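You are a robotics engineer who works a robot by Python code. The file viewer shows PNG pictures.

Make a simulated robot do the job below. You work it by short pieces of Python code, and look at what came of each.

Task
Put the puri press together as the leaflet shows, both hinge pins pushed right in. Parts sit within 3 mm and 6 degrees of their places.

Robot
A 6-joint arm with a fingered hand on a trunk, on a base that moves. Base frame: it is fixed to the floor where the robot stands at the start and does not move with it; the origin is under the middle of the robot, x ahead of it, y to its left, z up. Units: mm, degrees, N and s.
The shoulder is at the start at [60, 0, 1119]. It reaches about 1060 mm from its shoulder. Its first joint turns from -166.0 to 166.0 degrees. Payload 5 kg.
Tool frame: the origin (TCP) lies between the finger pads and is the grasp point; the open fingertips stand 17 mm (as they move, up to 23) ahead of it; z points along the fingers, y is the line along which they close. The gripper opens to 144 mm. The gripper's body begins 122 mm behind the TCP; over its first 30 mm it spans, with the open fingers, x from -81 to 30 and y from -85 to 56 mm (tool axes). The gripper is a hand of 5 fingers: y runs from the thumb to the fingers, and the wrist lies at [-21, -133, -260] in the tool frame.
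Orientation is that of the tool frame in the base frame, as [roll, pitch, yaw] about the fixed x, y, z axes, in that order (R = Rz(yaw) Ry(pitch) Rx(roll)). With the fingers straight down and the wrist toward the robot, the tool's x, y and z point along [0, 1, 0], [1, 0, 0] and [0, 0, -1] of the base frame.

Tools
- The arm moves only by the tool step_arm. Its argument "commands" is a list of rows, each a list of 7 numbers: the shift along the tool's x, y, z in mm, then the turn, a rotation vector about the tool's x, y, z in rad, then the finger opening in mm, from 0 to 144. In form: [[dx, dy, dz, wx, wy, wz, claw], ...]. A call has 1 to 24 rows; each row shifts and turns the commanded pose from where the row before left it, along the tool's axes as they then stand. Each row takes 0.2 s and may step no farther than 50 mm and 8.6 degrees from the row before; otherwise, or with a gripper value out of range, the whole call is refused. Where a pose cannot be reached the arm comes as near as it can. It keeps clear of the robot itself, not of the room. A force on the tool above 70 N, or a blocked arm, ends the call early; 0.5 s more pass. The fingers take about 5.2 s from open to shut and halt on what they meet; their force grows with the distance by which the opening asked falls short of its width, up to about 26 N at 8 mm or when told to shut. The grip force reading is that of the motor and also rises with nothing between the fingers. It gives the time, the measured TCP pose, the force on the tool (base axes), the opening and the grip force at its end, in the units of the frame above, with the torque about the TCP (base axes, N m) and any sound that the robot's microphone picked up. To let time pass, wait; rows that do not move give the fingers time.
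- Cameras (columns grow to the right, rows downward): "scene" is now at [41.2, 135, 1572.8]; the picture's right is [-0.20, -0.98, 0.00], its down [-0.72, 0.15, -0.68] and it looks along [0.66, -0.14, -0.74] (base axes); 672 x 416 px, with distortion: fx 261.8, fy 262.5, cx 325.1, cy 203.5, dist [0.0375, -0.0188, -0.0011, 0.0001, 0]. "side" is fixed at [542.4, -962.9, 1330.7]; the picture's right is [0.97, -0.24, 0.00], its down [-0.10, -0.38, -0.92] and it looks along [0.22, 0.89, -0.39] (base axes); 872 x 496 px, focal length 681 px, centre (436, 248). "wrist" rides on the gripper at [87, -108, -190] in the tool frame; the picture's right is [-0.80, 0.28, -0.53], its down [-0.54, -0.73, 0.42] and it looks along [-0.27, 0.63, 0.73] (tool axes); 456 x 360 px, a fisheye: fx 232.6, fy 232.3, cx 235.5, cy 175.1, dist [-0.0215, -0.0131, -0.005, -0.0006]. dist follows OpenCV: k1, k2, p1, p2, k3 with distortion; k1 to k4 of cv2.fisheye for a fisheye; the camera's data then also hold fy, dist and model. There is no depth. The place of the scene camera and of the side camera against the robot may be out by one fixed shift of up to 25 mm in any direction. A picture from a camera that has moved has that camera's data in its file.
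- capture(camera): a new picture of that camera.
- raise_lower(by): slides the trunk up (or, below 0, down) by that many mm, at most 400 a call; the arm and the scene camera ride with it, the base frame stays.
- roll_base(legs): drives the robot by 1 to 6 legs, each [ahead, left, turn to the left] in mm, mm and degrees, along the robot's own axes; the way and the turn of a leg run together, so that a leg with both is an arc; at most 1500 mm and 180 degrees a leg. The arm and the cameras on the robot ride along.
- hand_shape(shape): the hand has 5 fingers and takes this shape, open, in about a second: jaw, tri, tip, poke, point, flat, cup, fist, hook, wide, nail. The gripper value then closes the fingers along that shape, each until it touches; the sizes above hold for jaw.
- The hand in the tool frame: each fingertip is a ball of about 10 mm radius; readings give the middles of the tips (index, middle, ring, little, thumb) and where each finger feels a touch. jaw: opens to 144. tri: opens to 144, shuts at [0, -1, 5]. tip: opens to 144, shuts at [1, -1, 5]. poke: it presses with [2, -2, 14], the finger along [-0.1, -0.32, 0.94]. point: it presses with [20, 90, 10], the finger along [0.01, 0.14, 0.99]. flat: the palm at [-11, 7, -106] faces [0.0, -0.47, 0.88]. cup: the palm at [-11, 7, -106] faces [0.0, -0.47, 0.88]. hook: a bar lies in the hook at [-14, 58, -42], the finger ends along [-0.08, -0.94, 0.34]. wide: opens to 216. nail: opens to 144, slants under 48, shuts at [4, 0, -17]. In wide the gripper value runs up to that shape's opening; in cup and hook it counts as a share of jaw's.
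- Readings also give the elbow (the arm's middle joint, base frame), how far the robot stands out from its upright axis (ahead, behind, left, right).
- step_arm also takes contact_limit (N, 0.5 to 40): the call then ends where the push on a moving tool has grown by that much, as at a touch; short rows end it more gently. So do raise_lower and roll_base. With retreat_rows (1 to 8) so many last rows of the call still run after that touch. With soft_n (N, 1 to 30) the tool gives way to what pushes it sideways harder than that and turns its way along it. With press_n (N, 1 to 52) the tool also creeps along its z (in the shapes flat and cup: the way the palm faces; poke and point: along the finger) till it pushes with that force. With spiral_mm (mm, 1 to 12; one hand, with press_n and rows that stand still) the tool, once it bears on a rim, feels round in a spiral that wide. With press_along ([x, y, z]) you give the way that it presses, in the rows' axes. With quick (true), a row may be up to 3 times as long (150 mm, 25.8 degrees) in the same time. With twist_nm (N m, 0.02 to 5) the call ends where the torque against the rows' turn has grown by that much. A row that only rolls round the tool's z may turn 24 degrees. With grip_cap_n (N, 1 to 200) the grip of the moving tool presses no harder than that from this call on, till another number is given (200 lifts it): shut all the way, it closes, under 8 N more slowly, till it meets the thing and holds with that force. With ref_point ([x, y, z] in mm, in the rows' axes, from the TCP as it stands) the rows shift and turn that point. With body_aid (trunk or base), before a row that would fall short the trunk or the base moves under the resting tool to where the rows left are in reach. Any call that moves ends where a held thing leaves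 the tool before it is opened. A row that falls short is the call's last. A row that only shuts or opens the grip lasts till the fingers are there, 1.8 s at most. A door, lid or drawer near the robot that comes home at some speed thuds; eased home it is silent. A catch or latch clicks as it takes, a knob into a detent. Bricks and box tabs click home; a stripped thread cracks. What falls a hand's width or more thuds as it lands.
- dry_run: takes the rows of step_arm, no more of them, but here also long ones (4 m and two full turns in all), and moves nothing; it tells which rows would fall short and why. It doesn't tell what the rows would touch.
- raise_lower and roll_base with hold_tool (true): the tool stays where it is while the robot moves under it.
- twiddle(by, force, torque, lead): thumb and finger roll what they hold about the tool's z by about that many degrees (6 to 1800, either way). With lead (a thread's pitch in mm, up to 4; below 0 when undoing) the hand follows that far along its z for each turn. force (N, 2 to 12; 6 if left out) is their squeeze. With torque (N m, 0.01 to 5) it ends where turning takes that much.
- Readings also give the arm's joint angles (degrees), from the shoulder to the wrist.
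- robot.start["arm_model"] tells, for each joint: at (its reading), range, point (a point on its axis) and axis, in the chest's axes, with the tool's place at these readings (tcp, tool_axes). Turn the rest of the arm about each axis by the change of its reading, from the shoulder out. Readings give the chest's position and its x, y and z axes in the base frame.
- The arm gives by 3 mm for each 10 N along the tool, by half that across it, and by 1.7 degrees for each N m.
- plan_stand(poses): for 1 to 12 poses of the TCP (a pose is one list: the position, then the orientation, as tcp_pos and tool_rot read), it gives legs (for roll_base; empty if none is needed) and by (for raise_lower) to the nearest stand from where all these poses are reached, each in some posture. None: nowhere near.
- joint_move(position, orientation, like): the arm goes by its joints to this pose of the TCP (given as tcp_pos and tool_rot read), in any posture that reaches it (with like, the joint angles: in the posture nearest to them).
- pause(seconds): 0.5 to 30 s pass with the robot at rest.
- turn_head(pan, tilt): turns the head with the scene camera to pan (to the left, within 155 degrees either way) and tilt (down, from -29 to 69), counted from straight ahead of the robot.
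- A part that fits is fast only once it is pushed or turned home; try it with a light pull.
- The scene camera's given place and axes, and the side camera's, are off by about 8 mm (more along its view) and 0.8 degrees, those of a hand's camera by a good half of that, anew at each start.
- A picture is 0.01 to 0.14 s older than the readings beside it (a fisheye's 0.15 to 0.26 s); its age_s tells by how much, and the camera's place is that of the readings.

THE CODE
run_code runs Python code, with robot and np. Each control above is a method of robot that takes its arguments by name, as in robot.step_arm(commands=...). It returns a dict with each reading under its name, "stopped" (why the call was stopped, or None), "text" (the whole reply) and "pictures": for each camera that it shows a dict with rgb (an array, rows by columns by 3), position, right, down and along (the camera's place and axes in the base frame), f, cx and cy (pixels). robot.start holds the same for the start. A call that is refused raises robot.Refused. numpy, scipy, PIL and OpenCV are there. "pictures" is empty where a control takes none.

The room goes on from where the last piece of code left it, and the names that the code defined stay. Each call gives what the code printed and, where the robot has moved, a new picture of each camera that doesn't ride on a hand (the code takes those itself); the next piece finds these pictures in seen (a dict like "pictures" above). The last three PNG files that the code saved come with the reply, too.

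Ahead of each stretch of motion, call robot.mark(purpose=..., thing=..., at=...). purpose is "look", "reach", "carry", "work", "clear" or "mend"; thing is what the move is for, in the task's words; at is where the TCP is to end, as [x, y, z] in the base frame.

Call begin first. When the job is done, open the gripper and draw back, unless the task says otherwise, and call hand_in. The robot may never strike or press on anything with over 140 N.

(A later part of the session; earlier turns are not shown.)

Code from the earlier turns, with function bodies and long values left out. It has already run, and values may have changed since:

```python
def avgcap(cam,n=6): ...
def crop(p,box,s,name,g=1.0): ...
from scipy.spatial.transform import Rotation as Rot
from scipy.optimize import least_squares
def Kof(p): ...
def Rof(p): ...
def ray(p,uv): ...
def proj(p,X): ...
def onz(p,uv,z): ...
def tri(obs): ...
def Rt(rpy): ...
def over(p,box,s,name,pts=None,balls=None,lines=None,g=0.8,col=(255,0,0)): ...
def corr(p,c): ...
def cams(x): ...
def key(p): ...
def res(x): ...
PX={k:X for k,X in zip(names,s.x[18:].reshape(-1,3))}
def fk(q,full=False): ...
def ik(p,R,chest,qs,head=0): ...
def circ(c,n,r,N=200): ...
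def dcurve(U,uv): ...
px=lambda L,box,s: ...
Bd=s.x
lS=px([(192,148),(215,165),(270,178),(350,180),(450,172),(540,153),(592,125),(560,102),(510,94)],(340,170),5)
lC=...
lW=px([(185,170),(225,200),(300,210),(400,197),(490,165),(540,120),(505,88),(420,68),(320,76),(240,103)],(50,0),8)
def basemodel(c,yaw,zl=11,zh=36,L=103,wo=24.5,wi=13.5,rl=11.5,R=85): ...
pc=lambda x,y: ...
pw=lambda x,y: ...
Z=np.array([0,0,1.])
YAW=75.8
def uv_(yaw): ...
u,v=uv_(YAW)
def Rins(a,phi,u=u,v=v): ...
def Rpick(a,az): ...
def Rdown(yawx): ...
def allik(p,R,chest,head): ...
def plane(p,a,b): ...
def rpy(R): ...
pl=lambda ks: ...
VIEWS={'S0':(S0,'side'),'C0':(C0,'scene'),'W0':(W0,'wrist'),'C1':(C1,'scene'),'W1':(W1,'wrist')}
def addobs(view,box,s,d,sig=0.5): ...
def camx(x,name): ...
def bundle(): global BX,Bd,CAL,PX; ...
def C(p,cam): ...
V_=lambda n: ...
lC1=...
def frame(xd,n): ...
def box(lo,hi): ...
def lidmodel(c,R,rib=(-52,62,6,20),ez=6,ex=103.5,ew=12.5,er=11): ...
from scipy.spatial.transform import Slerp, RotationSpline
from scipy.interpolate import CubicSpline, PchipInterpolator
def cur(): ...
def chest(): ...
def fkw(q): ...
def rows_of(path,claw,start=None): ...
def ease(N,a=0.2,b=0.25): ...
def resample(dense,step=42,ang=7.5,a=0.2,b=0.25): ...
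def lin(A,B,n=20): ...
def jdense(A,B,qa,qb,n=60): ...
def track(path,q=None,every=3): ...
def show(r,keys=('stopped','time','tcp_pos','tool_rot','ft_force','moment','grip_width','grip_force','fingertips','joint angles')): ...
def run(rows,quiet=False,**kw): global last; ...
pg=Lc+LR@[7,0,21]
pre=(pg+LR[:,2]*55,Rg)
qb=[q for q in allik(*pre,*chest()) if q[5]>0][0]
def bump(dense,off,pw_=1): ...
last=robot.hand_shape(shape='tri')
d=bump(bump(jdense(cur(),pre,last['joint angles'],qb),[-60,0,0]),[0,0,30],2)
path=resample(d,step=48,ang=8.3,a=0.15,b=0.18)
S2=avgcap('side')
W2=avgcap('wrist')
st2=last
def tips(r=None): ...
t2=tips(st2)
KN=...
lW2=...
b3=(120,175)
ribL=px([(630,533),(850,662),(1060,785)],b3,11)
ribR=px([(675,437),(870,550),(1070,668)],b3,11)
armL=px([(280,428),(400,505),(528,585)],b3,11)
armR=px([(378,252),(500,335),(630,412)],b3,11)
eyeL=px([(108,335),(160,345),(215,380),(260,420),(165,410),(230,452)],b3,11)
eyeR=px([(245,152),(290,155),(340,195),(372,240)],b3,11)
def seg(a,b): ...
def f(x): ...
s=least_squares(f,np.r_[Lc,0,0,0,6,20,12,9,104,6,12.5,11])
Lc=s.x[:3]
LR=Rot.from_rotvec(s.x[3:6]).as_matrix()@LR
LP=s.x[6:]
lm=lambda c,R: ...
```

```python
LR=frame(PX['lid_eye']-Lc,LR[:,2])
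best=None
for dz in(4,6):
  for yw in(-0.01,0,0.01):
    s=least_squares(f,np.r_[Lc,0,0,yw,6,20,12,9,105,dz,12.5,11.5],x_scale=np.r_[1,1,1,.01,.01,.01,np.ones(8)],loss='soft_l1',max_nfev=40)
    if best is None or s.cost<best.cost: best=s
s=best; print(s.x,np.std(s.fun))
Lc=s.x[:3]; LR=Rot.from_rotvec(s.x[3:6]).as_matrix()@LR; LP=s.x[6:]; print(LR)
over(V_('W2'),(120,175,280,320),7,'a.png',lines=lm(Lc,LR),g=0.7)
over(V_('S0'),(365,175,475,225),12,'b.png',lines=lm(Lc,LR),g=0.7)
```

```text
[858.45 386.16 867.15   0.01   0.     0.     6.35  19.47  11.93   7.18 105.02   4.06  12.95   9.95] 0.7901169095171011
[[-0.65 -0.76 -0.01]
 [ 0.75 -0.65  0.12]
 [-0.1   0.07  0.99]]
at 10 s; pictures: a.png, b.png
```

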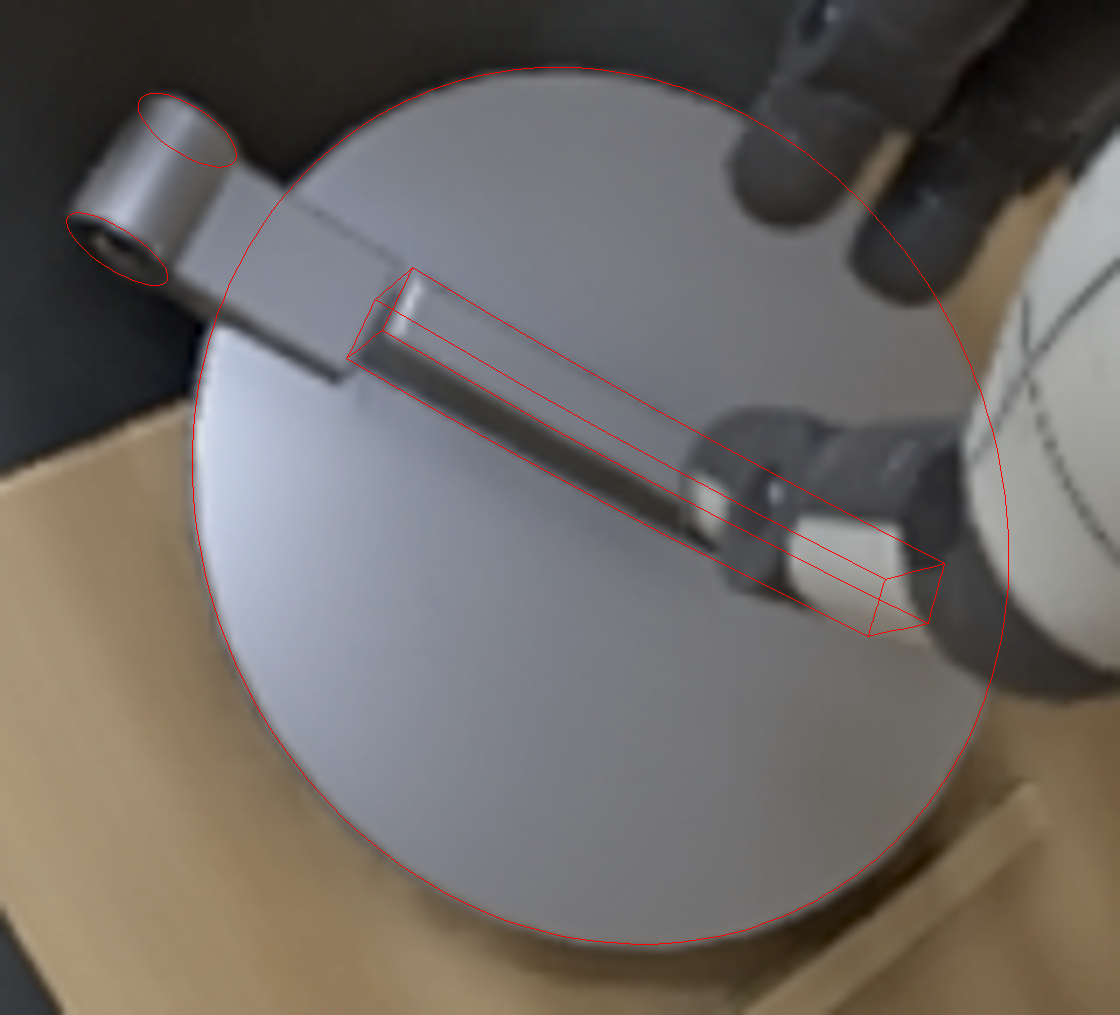

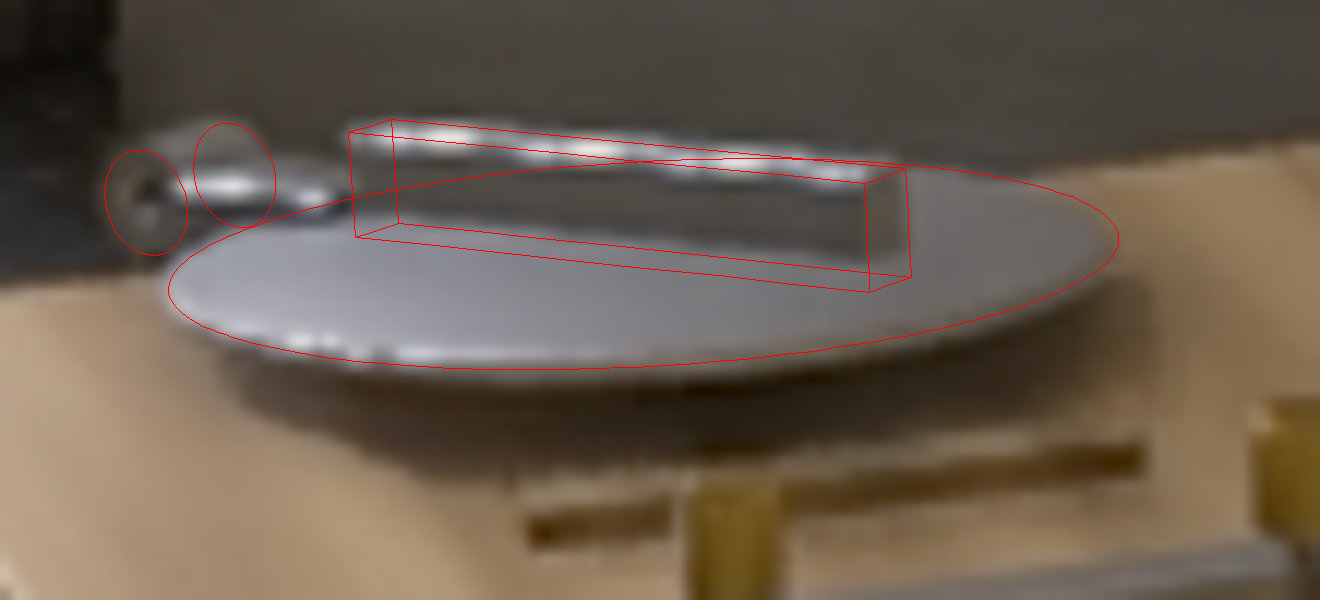

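```python
Rg=np.array([LR[:,0],-LR[:,1],-LR[:,2]]).T
def goto(p,R,claw,step=20,ang=6,a=0.2,b=0.3,**kw):
    return run(rows_of(resample(lin(cur(),(p,R)),step,ang,a,b),claw),**kw)
goto(Lc+LR@[7,0,30],Rg,24,step=16)
goto(Lc+LR@[7,0,15],Rg,24,step=1.8,a=0,b=0,contact_limit=2.5)
print((cur()[0]-Lc)@LR)
W3=avgcap('wrist',3)
over(C(W3,'wrist'),(90,130,300,310),6,'a.png',lines=lm(Lc,LR),balls=tips(),g=0.7)
```

```text
stopped: None
time: 11.7
tcp_pos: [854.5, 395.8, 895.8]
tool_rot: [-175.8, 5.7, 131.3]
ft_force: [-1.0, 0.0, -0.7]
moment: [0.05, -0.03, -0.03]
grip_width: 23.2
grip_force: 0.0
shape: tri
fingertips: [[12.6, 21.2, 6.6], [-11.9, 22.7, 4.4], [-35.2, -9.8, -79.4], [-51.8, -12.8, -86.5], [-0.5, -23.4, 4.1]]
joint angles: [-73.2, 24.4, 0.0, 109.7, -36.4, 18.2, 28.8]
joints allow a turn about the tool's z of: [0.0, 0.0]
stopped: stopped in row 7: the force on the tool changed by as much as was asked; the commanded pose now lies on the row's line, as far along as the tool got
time: 13.6
tcp_pos: [855.8, 394.9, 890.3]
tool_rot: [-176.5, 5.7, 131.3]
ft_force: [-0.2, 0.5, -0.1]
moment: [-0.04, 0.02, 0.01]
grip_width: 22.8
grip_force: 0.1
shape: tri
fingertips: [[12.6, 21.2, 6.6], [-11.7, 22.1, 5.9], [-35.2, -9.8, -79.4], [-51.8, -12.8, -86.5], [-0.5, -23.4, 4.1]]
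touch: [-, -, -, -, [5.4, -27.9, 18.0]]
joint angles: [-73.0, 24.9, 0.0, 110.4, -39.8, 16.5, 32.9]
joints allow a turn about the tool's z of: [0.0, 0.0]
stopped in row 7: the force on the tool changed by as much as was asked; the commanded pose now lies on the row's line, as far along as the tool got
[ 6.01 -2.13 24.06]
at 14 s; pictures: scene, side, a.png
```

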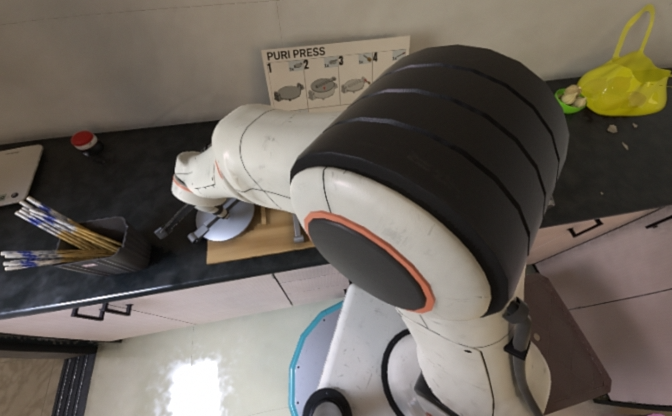

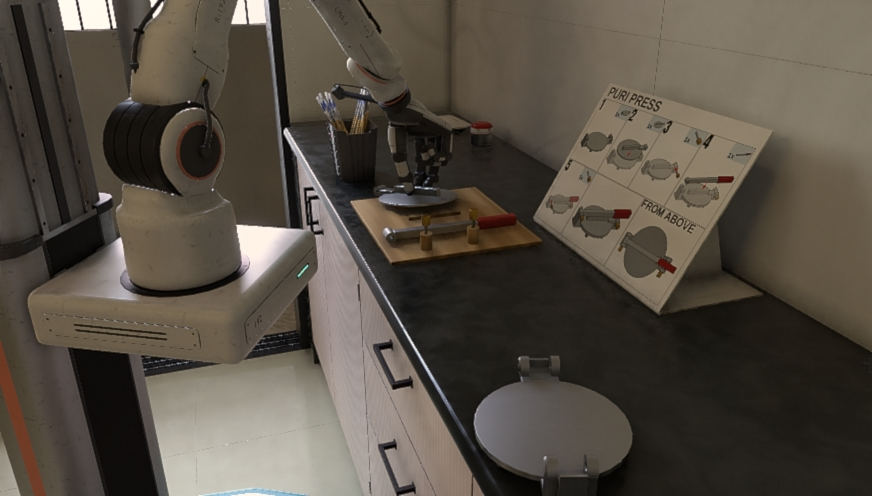

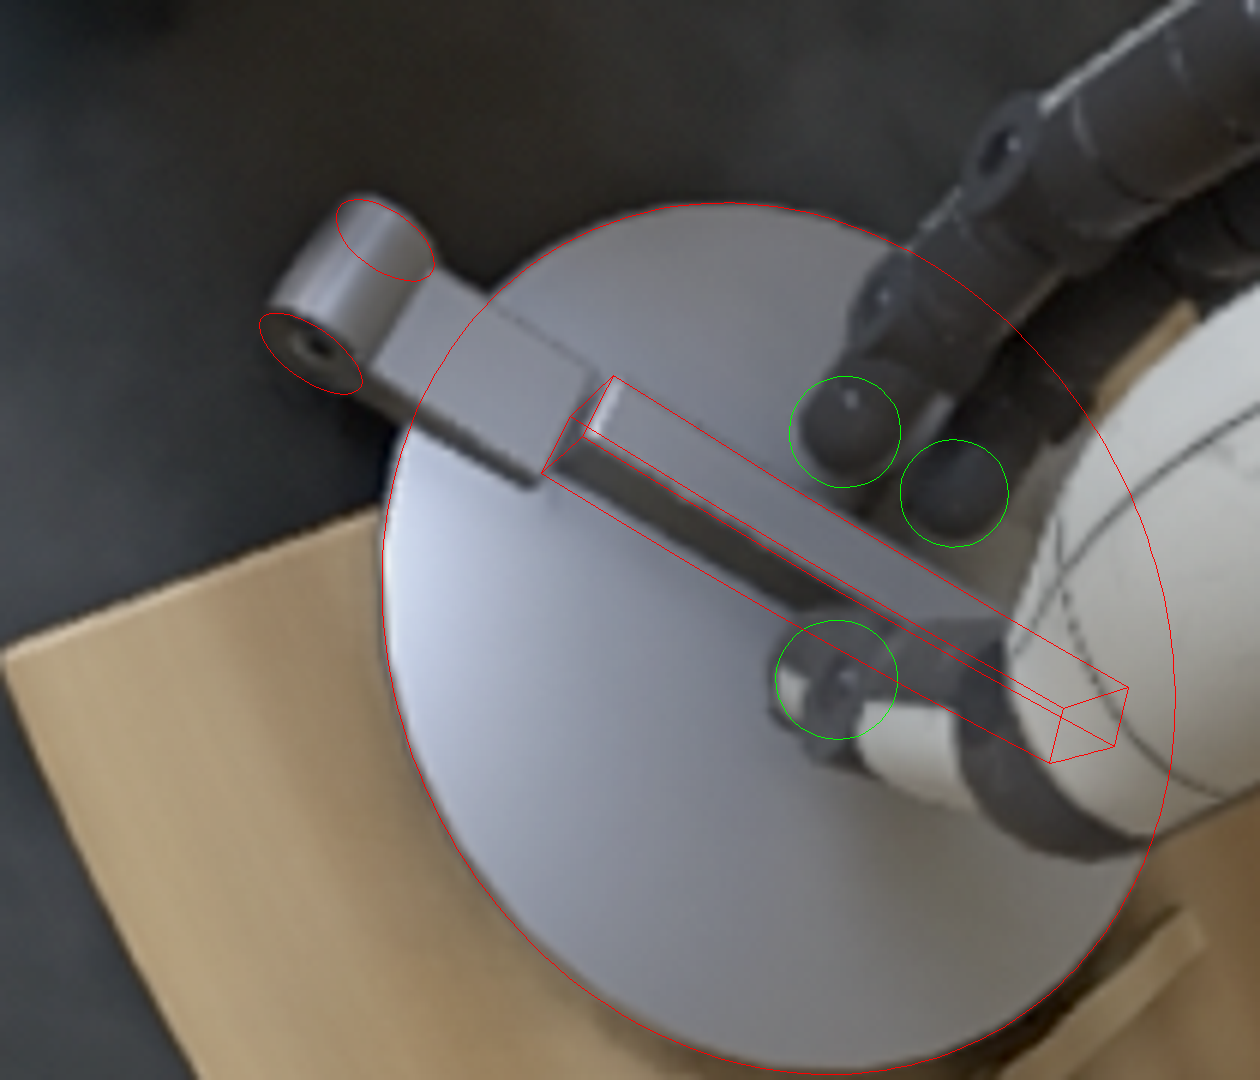

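```python
run([[0.5,-1,0.8,0,0,0,0],[0,0,0,0,0,0,0],[0,0,0,0,0,0,0],[0,0,0,0,0,0,0]])
print((cur()[0]-Lc)@LR)
W3=avgcap('wrist',3)
over(C(W3,'wrist'),(90,130,300,310),6,'a.png',lines=lm(Lc,LR),balls=tips(),g=0.7)
```

```text
stopped: None
time: 14.8
tcp_pos: [853.9, 394.6, 889.8]
tool_rot: [-176.3, 5.8, 131.3]
ft_force: [-1.2, -1.2, 0.7]
mean force: [-0.95, -0.16, 3.18]
moment: [-0.08, 0.06, 0.0]
grip_width: 8.2
grip_force: 26.0
shape: tri
fingertips: [[12.6, 12.7, 4.7], [-11.6, 12.9, 4.7], [-35.5, -9.6, -83.0], [-51.4, -10.6, -91.4], [-0.5, -16.3, 3.5]]
touch: [[13.2, 6.3, 5.0], [-12.9, 6.0, 5.4], -, -, [1.4, -10.3, 5.7]]
joint angles: [-73.0, 24.8, 0.0, 110.6, -39.8, 16.4, 33.0]
joints allow a turn about the tool's z of: [0.0, 0.0]
[ 7.08 -0.53 23.55]
at 15 s; pictures: scene, side, a.png
```

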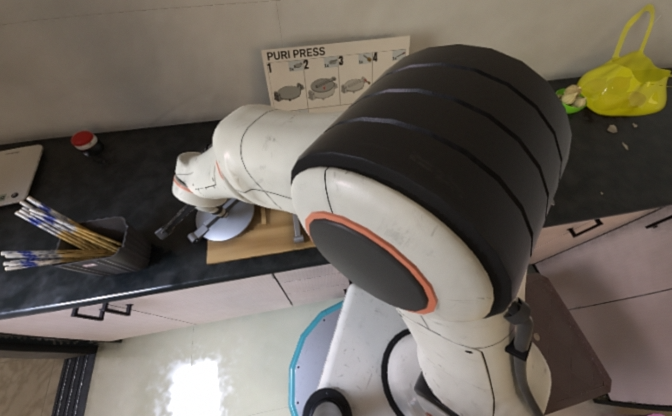

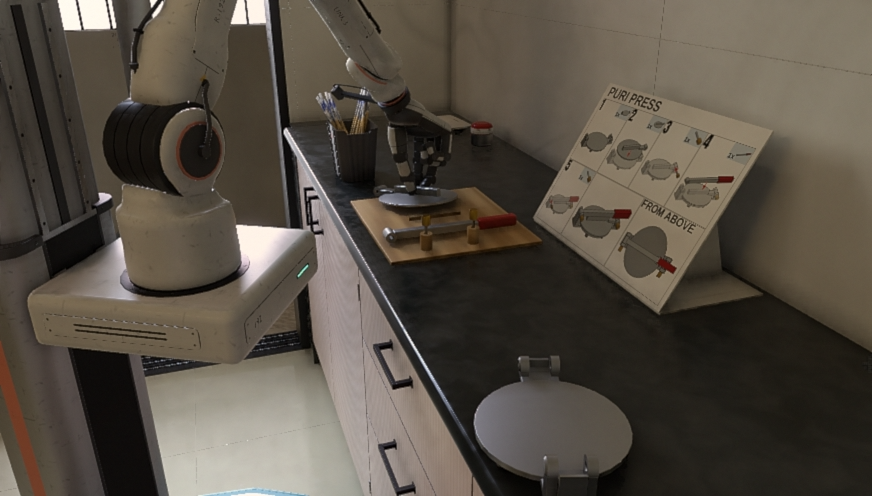

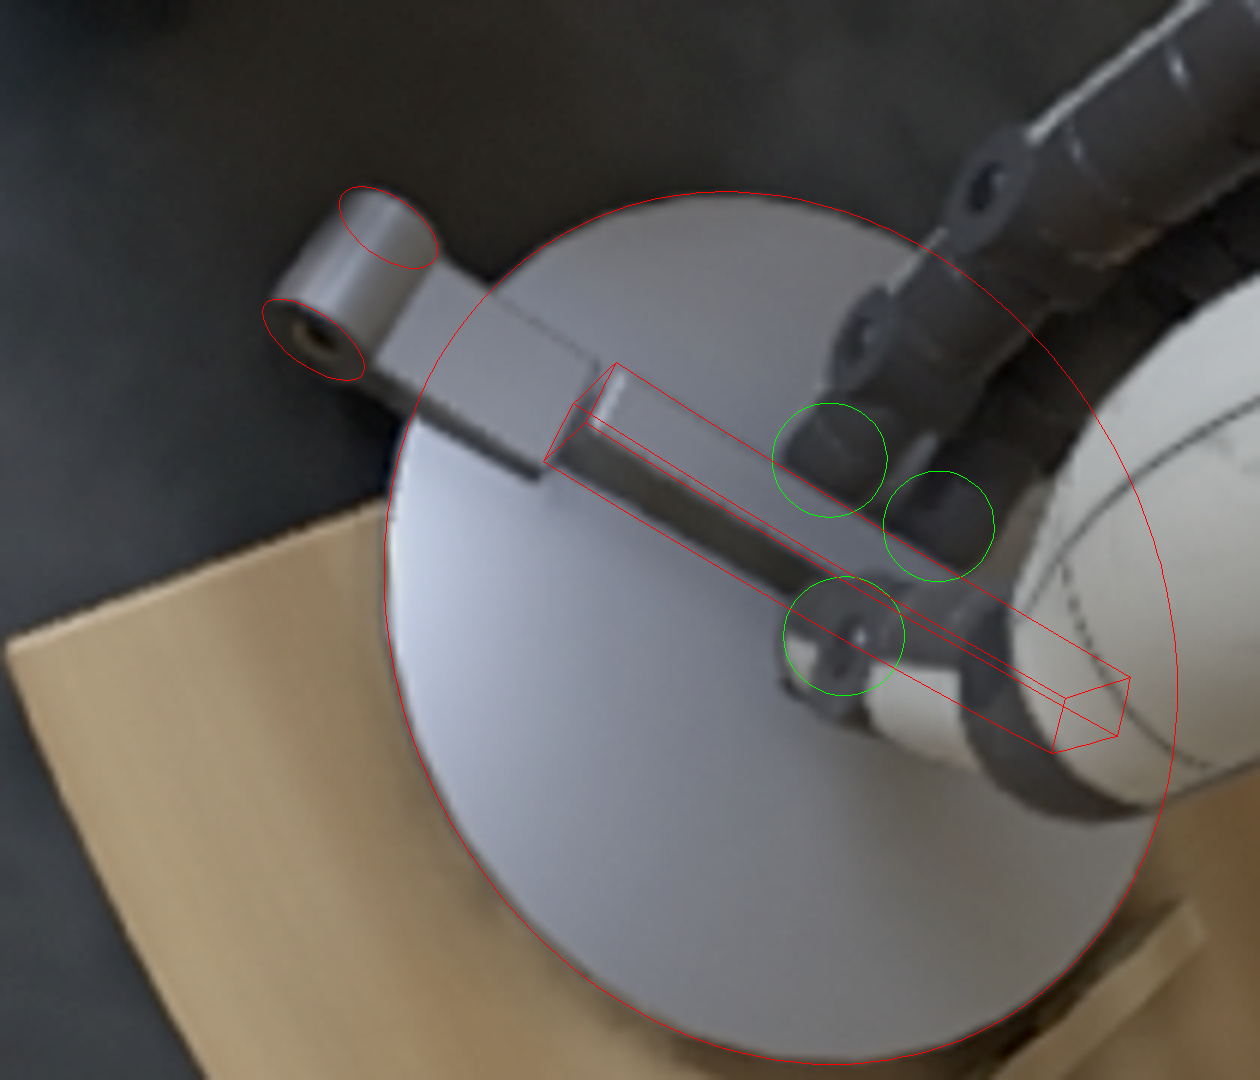

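```python
robot.mark(purpose='carry',thing='top plate of the puri press',at=[827,-407,900])
p,R=cur(); LidT=(R.T@(Lc-p),R.T@LR)
goto(p+[0,0,18],R,0,step=4,a=0.4,b=0.2)
def lidnow(): p,R=cur(); return p+R@LidT[0],R@LidT[1]
W4=avgcap('wrist',3)
over(C(W4,'wrist'),(90,130,300,310),6,'a.png',lines=lm(*lidnow()),balls=tips(),g=0.7)
over(C(avgcap('side',3),'side'),(365,165,475,225),12,'b.png',lines=lm(*lidnow()),g=0.7)
```

```text
stopped: None
time: 16.9
tcp_pos: [853.9, 393.8, 907.1]
tool_rot: [-176.3, 5.6, 131.4]
ft_force: [0.6, 0.5, -5.8]
moment: [0.01, -0.01, 0.03]
grip_width: 7.5
grip_force: 26.4
shape: tri
fingertips: [[11.6, 12.6, 6.2], [-11.6, 12.9, 4.7], [-34.6, -7.1, -92.2], [-51.7, -8.3, -100.2], [-0.5, -16.3, 3.5]]
touch: [[12.0, 6.0, 6.3], [-12.9, 6.2, 5.6], -, -, [0.5, -8.1, 4.0]]
joint angles: [-73.1, 23.0, 0.0, 110.2, -36.0, 18.7, 27.9]
joints allow a turn about the tool's z of: [0.0, 0.0]
at 17 s; pictures: scene, side, a.png, b.png
```

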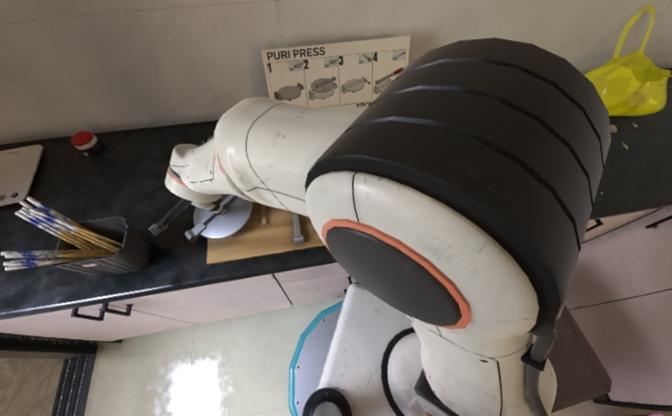

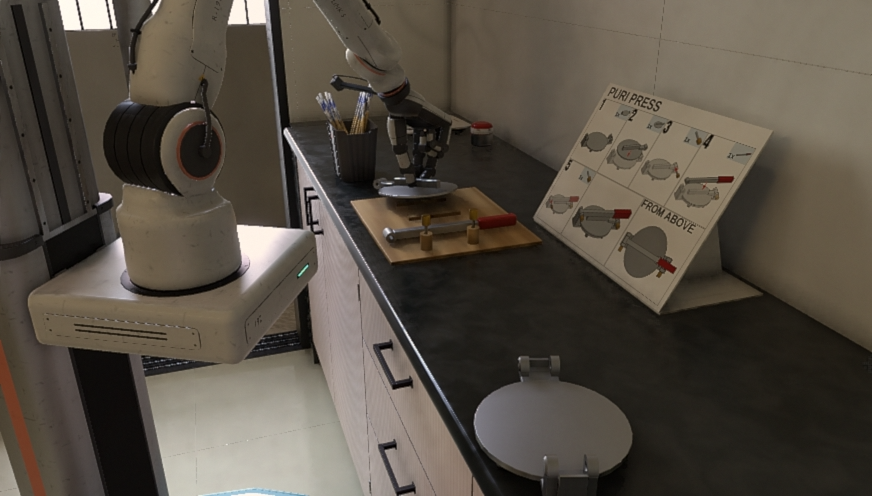

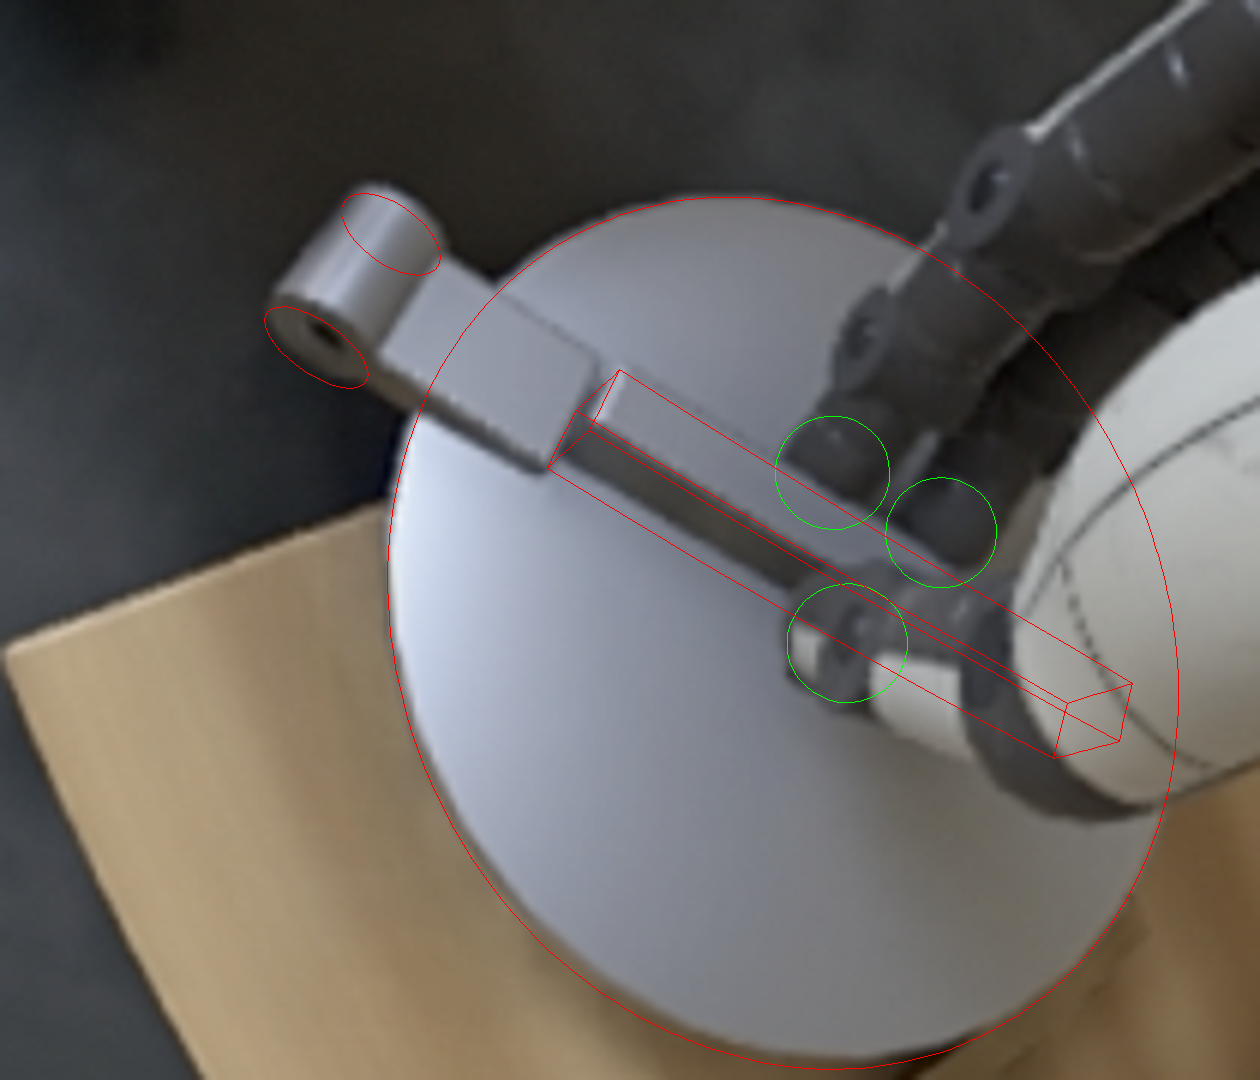

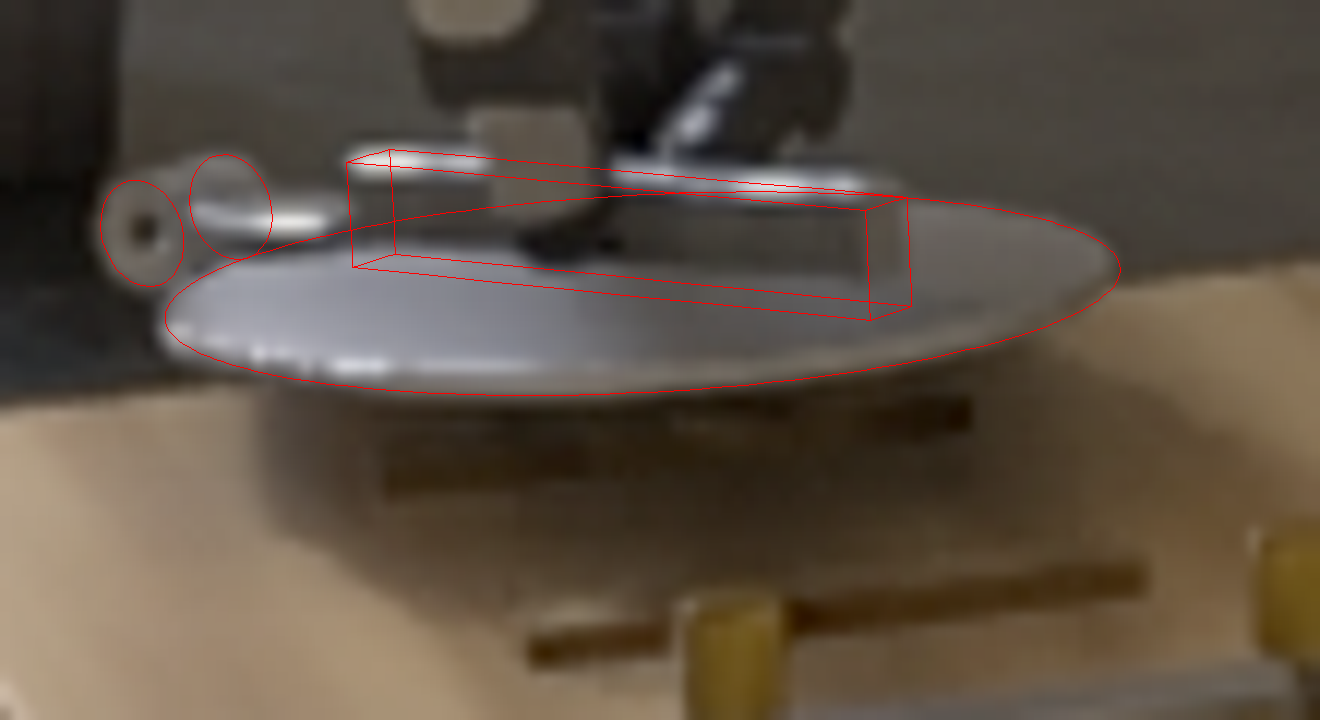

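```python
def spline(wps,n=120):
    ps=np.array([w[0] for w in wps],float); Rs=Rot.from_matrix(np.array([w[1] for w in wps]))
    ds=np.sqrt(np.linalg.norm(np.diff(ps,axis=0),axis=1)+2*np.degrees((Rs[:-1].inv()*Rs[1:]).magnitude())); s=np.r_[0,np.cumsum(ds)]
    t=np.linspace(0,s[-1],n); P=PchipInterpolator(s,ps)(t); RR=Slerp(s,Rs)(np.minimum(t,s[-1])).as_matrix(); return list(zip(P,RR))
Sc=V_('S0'); lowc=onz(Sc,(505+548/16,345+300/16),Bd[2]+11); print(lowc,np.degrees(np.arctan2(*(lowc-Bd[:3])[[1,0]])),np.linalg.norm((lowc-Bd[:3])[:2]))
def tcp_for(c,Rp,T): R=Rp@T[1].T; return c-R@T[0],R
BR=frame(u,Z)
pe,Re=tcp_for(Bd[:3]+[0,0,6.5+42],BR,LidT); print(pe,rpy(Re))
p,R=cur()
wps=[(p,R),([858,365,950],Rdown(129)),([885,230,982],Rdown(120)),([910,20,982],Rdown(105)),([885,-220,962],Rdown(88)),(pe,Re)]
path=resample(spline(wps),step=46,ang=6,a=0.25,b=0.25); print(len(path)); track(path,every=2)
print(robot.dry_run(commands=rows_of(path,0)[:24])['text'])
```

```text
[ 850.73 -313.49  882.08] 75.91378617194172 103.11060622451964
[ 827.89 -406.77  943.13] [179.79292854978178, 0.17487657975977178, 75.9752314388219]
23
0 [854. 391. 917.] [-73.  21. 111. -33.  18.  26.] 0.0
2 [858. 367. 949.] [-68.  15. 116. -16.  14.  11.] 0.0
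4 [871. 303. 973.] [-62.   8. 121. -11.  16.   5.] 0.0
6 [888. 214. 982.] [-52.   2. 127.   0.  16.  -9.] 0.0
8 [902. 121. 982.] [-41.  -1. 131.  12.  16. -24.] 0.0
10 [910.  28. 982.] [-29.  -3. 133.  24.  18. -42.] 0.0
12 [906. -65. 978.] [-16.  -4. 134.  34.  20. -58.] 0.0
14 [ 895. -158.  968.] [ -3.  -2. 134.  42.  23. -72.] 0.0
16 [ 879. -249.  959.] [  9.   3. 131.  47.  26. -82.] 0.0
18 [ 857. -329.  951.] [ 18.   7. 127.  48.  28. -89.] 0.0
20 [ 838. -381.  946.] [ 24.  10. 124.  49.  30. -93.] 0.0
22 [ 828. -407.  943.] [ 27.  12. 122.  49.  31. -94.] 0.0
every row is in reach
fingertips at the last pose, as now bent (base frame): [[841.0, -398.0, 937.0], [835.0, -421.0, 938.0], [810.0, -438.0, 1035.0], [805.0, -454.0, 1043.0], [810.0, -402.0, 939.0]]
at 17 s; pictures: scene, side
```

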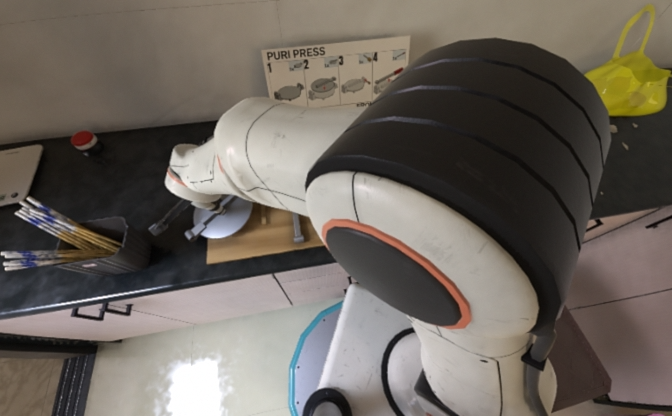

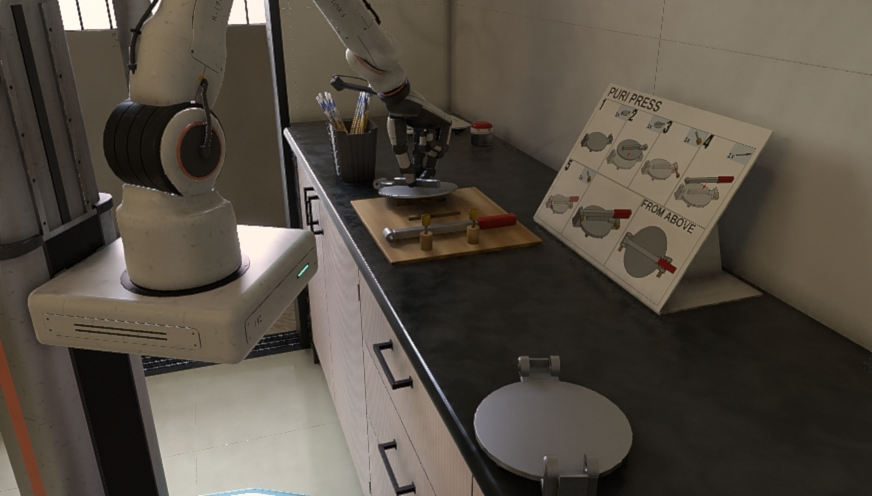

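```python
run(rows_of(path,0)); st5=last
W5=avgcap('wrist'); S5=avgcap('side')
bm=lambda:basemodel(Bd[:3],YAW,zh=31.8)
over(C(W5,'wrist'),(90,130,300,340),5.5,'a.png',lines=lm(*lidnow())+bm(),g=0.7)
over(C(S5,'side'),(460,270,660,496),5.5,'b.png',lines=lm(*lidnow())+bm(),balls=tips(),g=0.6)
```

```text
stopped: None
time: 22.6
tcp_pos: [826.4, -405.6, 942.6]
tool_rot: [179.8, 0.3, 75.8]
ft_force: [-0.2, 0.0, -5.3]
moment: [-0.03, 0.0, -0.01]
grip_width: 6.7
grip_force: 26.3
shape: tri
fingertips: [[13.1, 12.8, 6.4], [-11.6, 12.9, 4.7], [-36.2, -6.3, -93.1], [-51.7, -8.3, -100.2], [-0.5, -16.3, 3.5]]
touch: [[12.9, 6.0, 6.0], [-12.4, 5.8, 4.4], -, -, [-0.2, -7.2, 5.2]]
joint angles: [26.8, 11.2, 0.0, 122.5, 48.8, 30.3, -93.2]
joints allow a turn about the tool's z of: [10.0, -90.0]
at 23 s; pictures: scene, side, a.png, b.png
```

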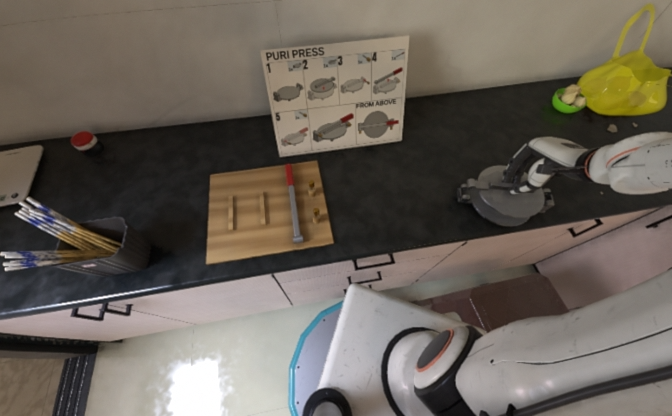

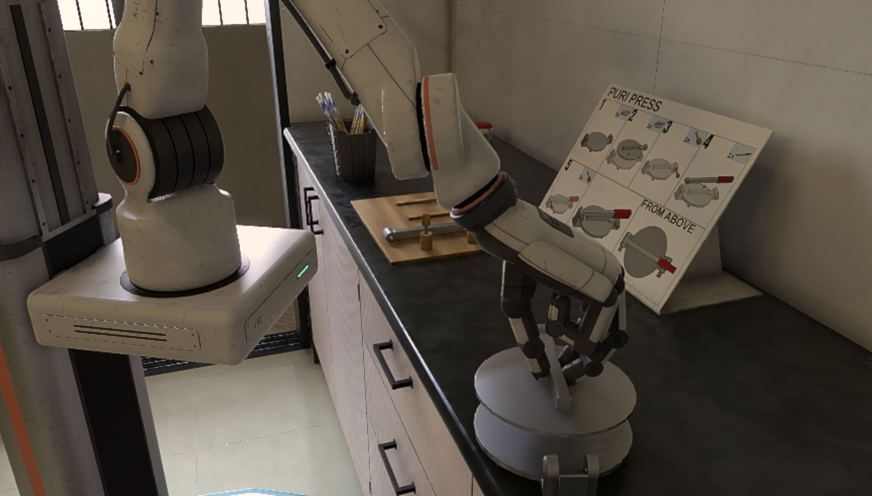

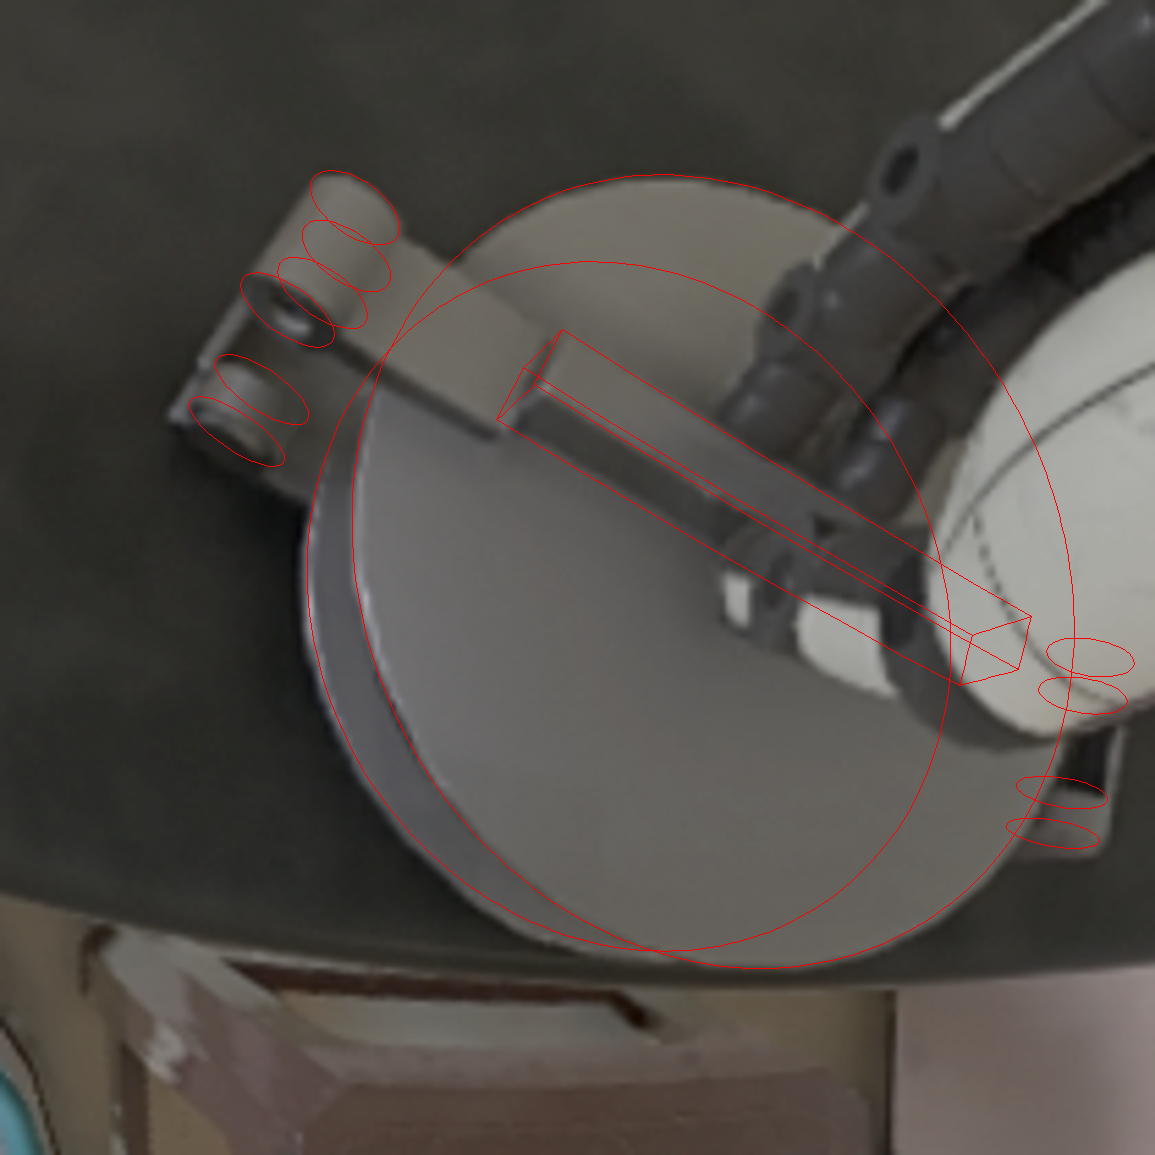

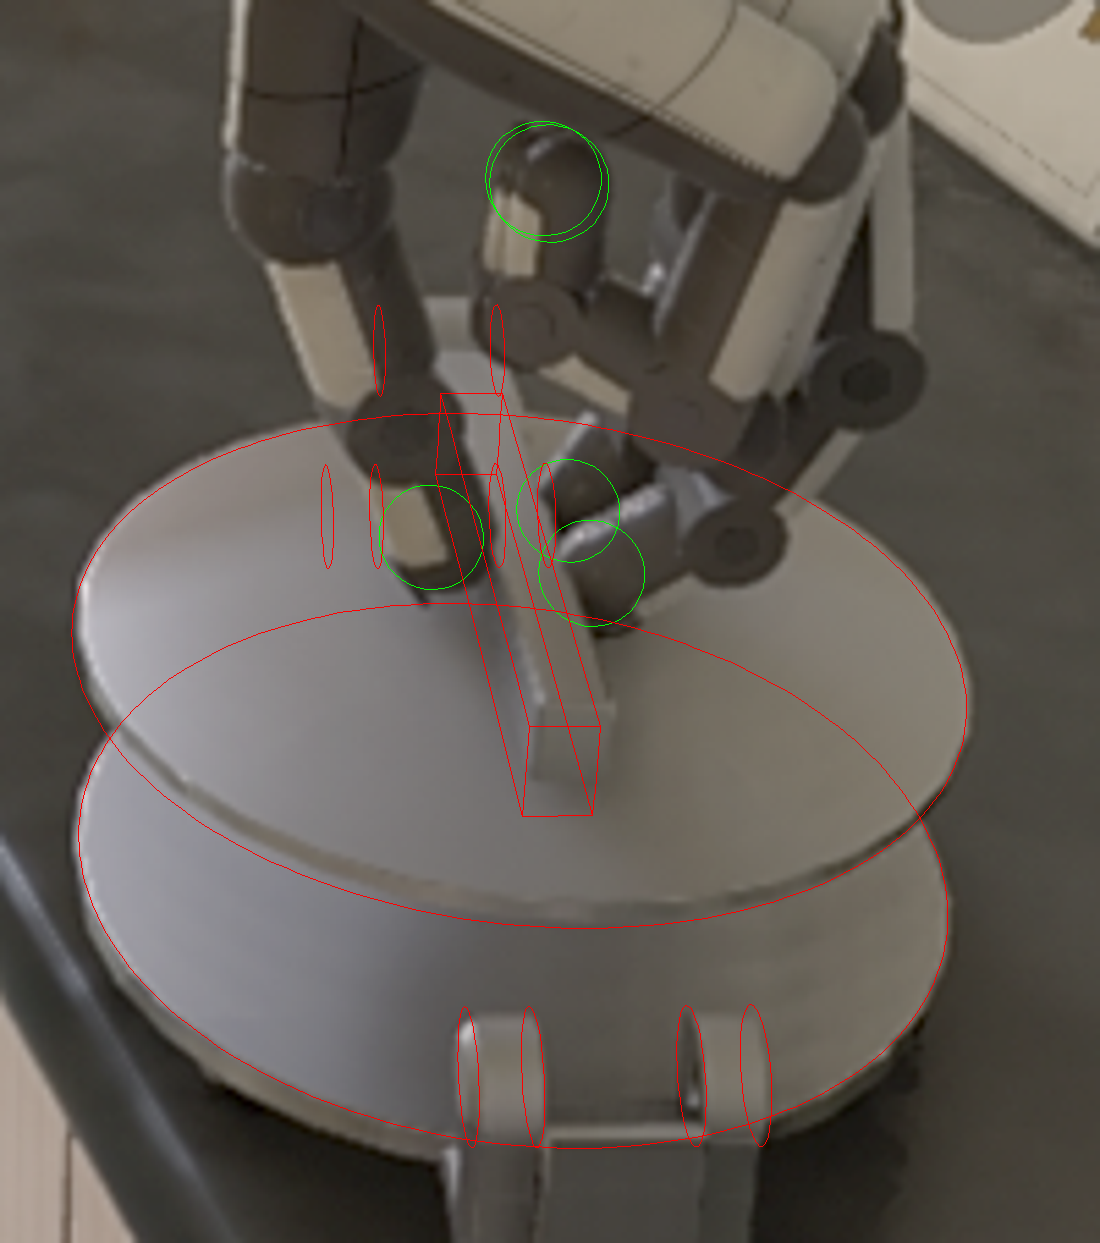

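```python
crop(W5,(112,152,202,232),13,'a.png',0.55)
crop(S5,(465,315,645,496),6.5,'b.png',0.55)
crop(W5,(135,150,300,315),7,'c.png',0.55)
```

```text
at 23 s; pictures: a.png, b.png, c.png
```

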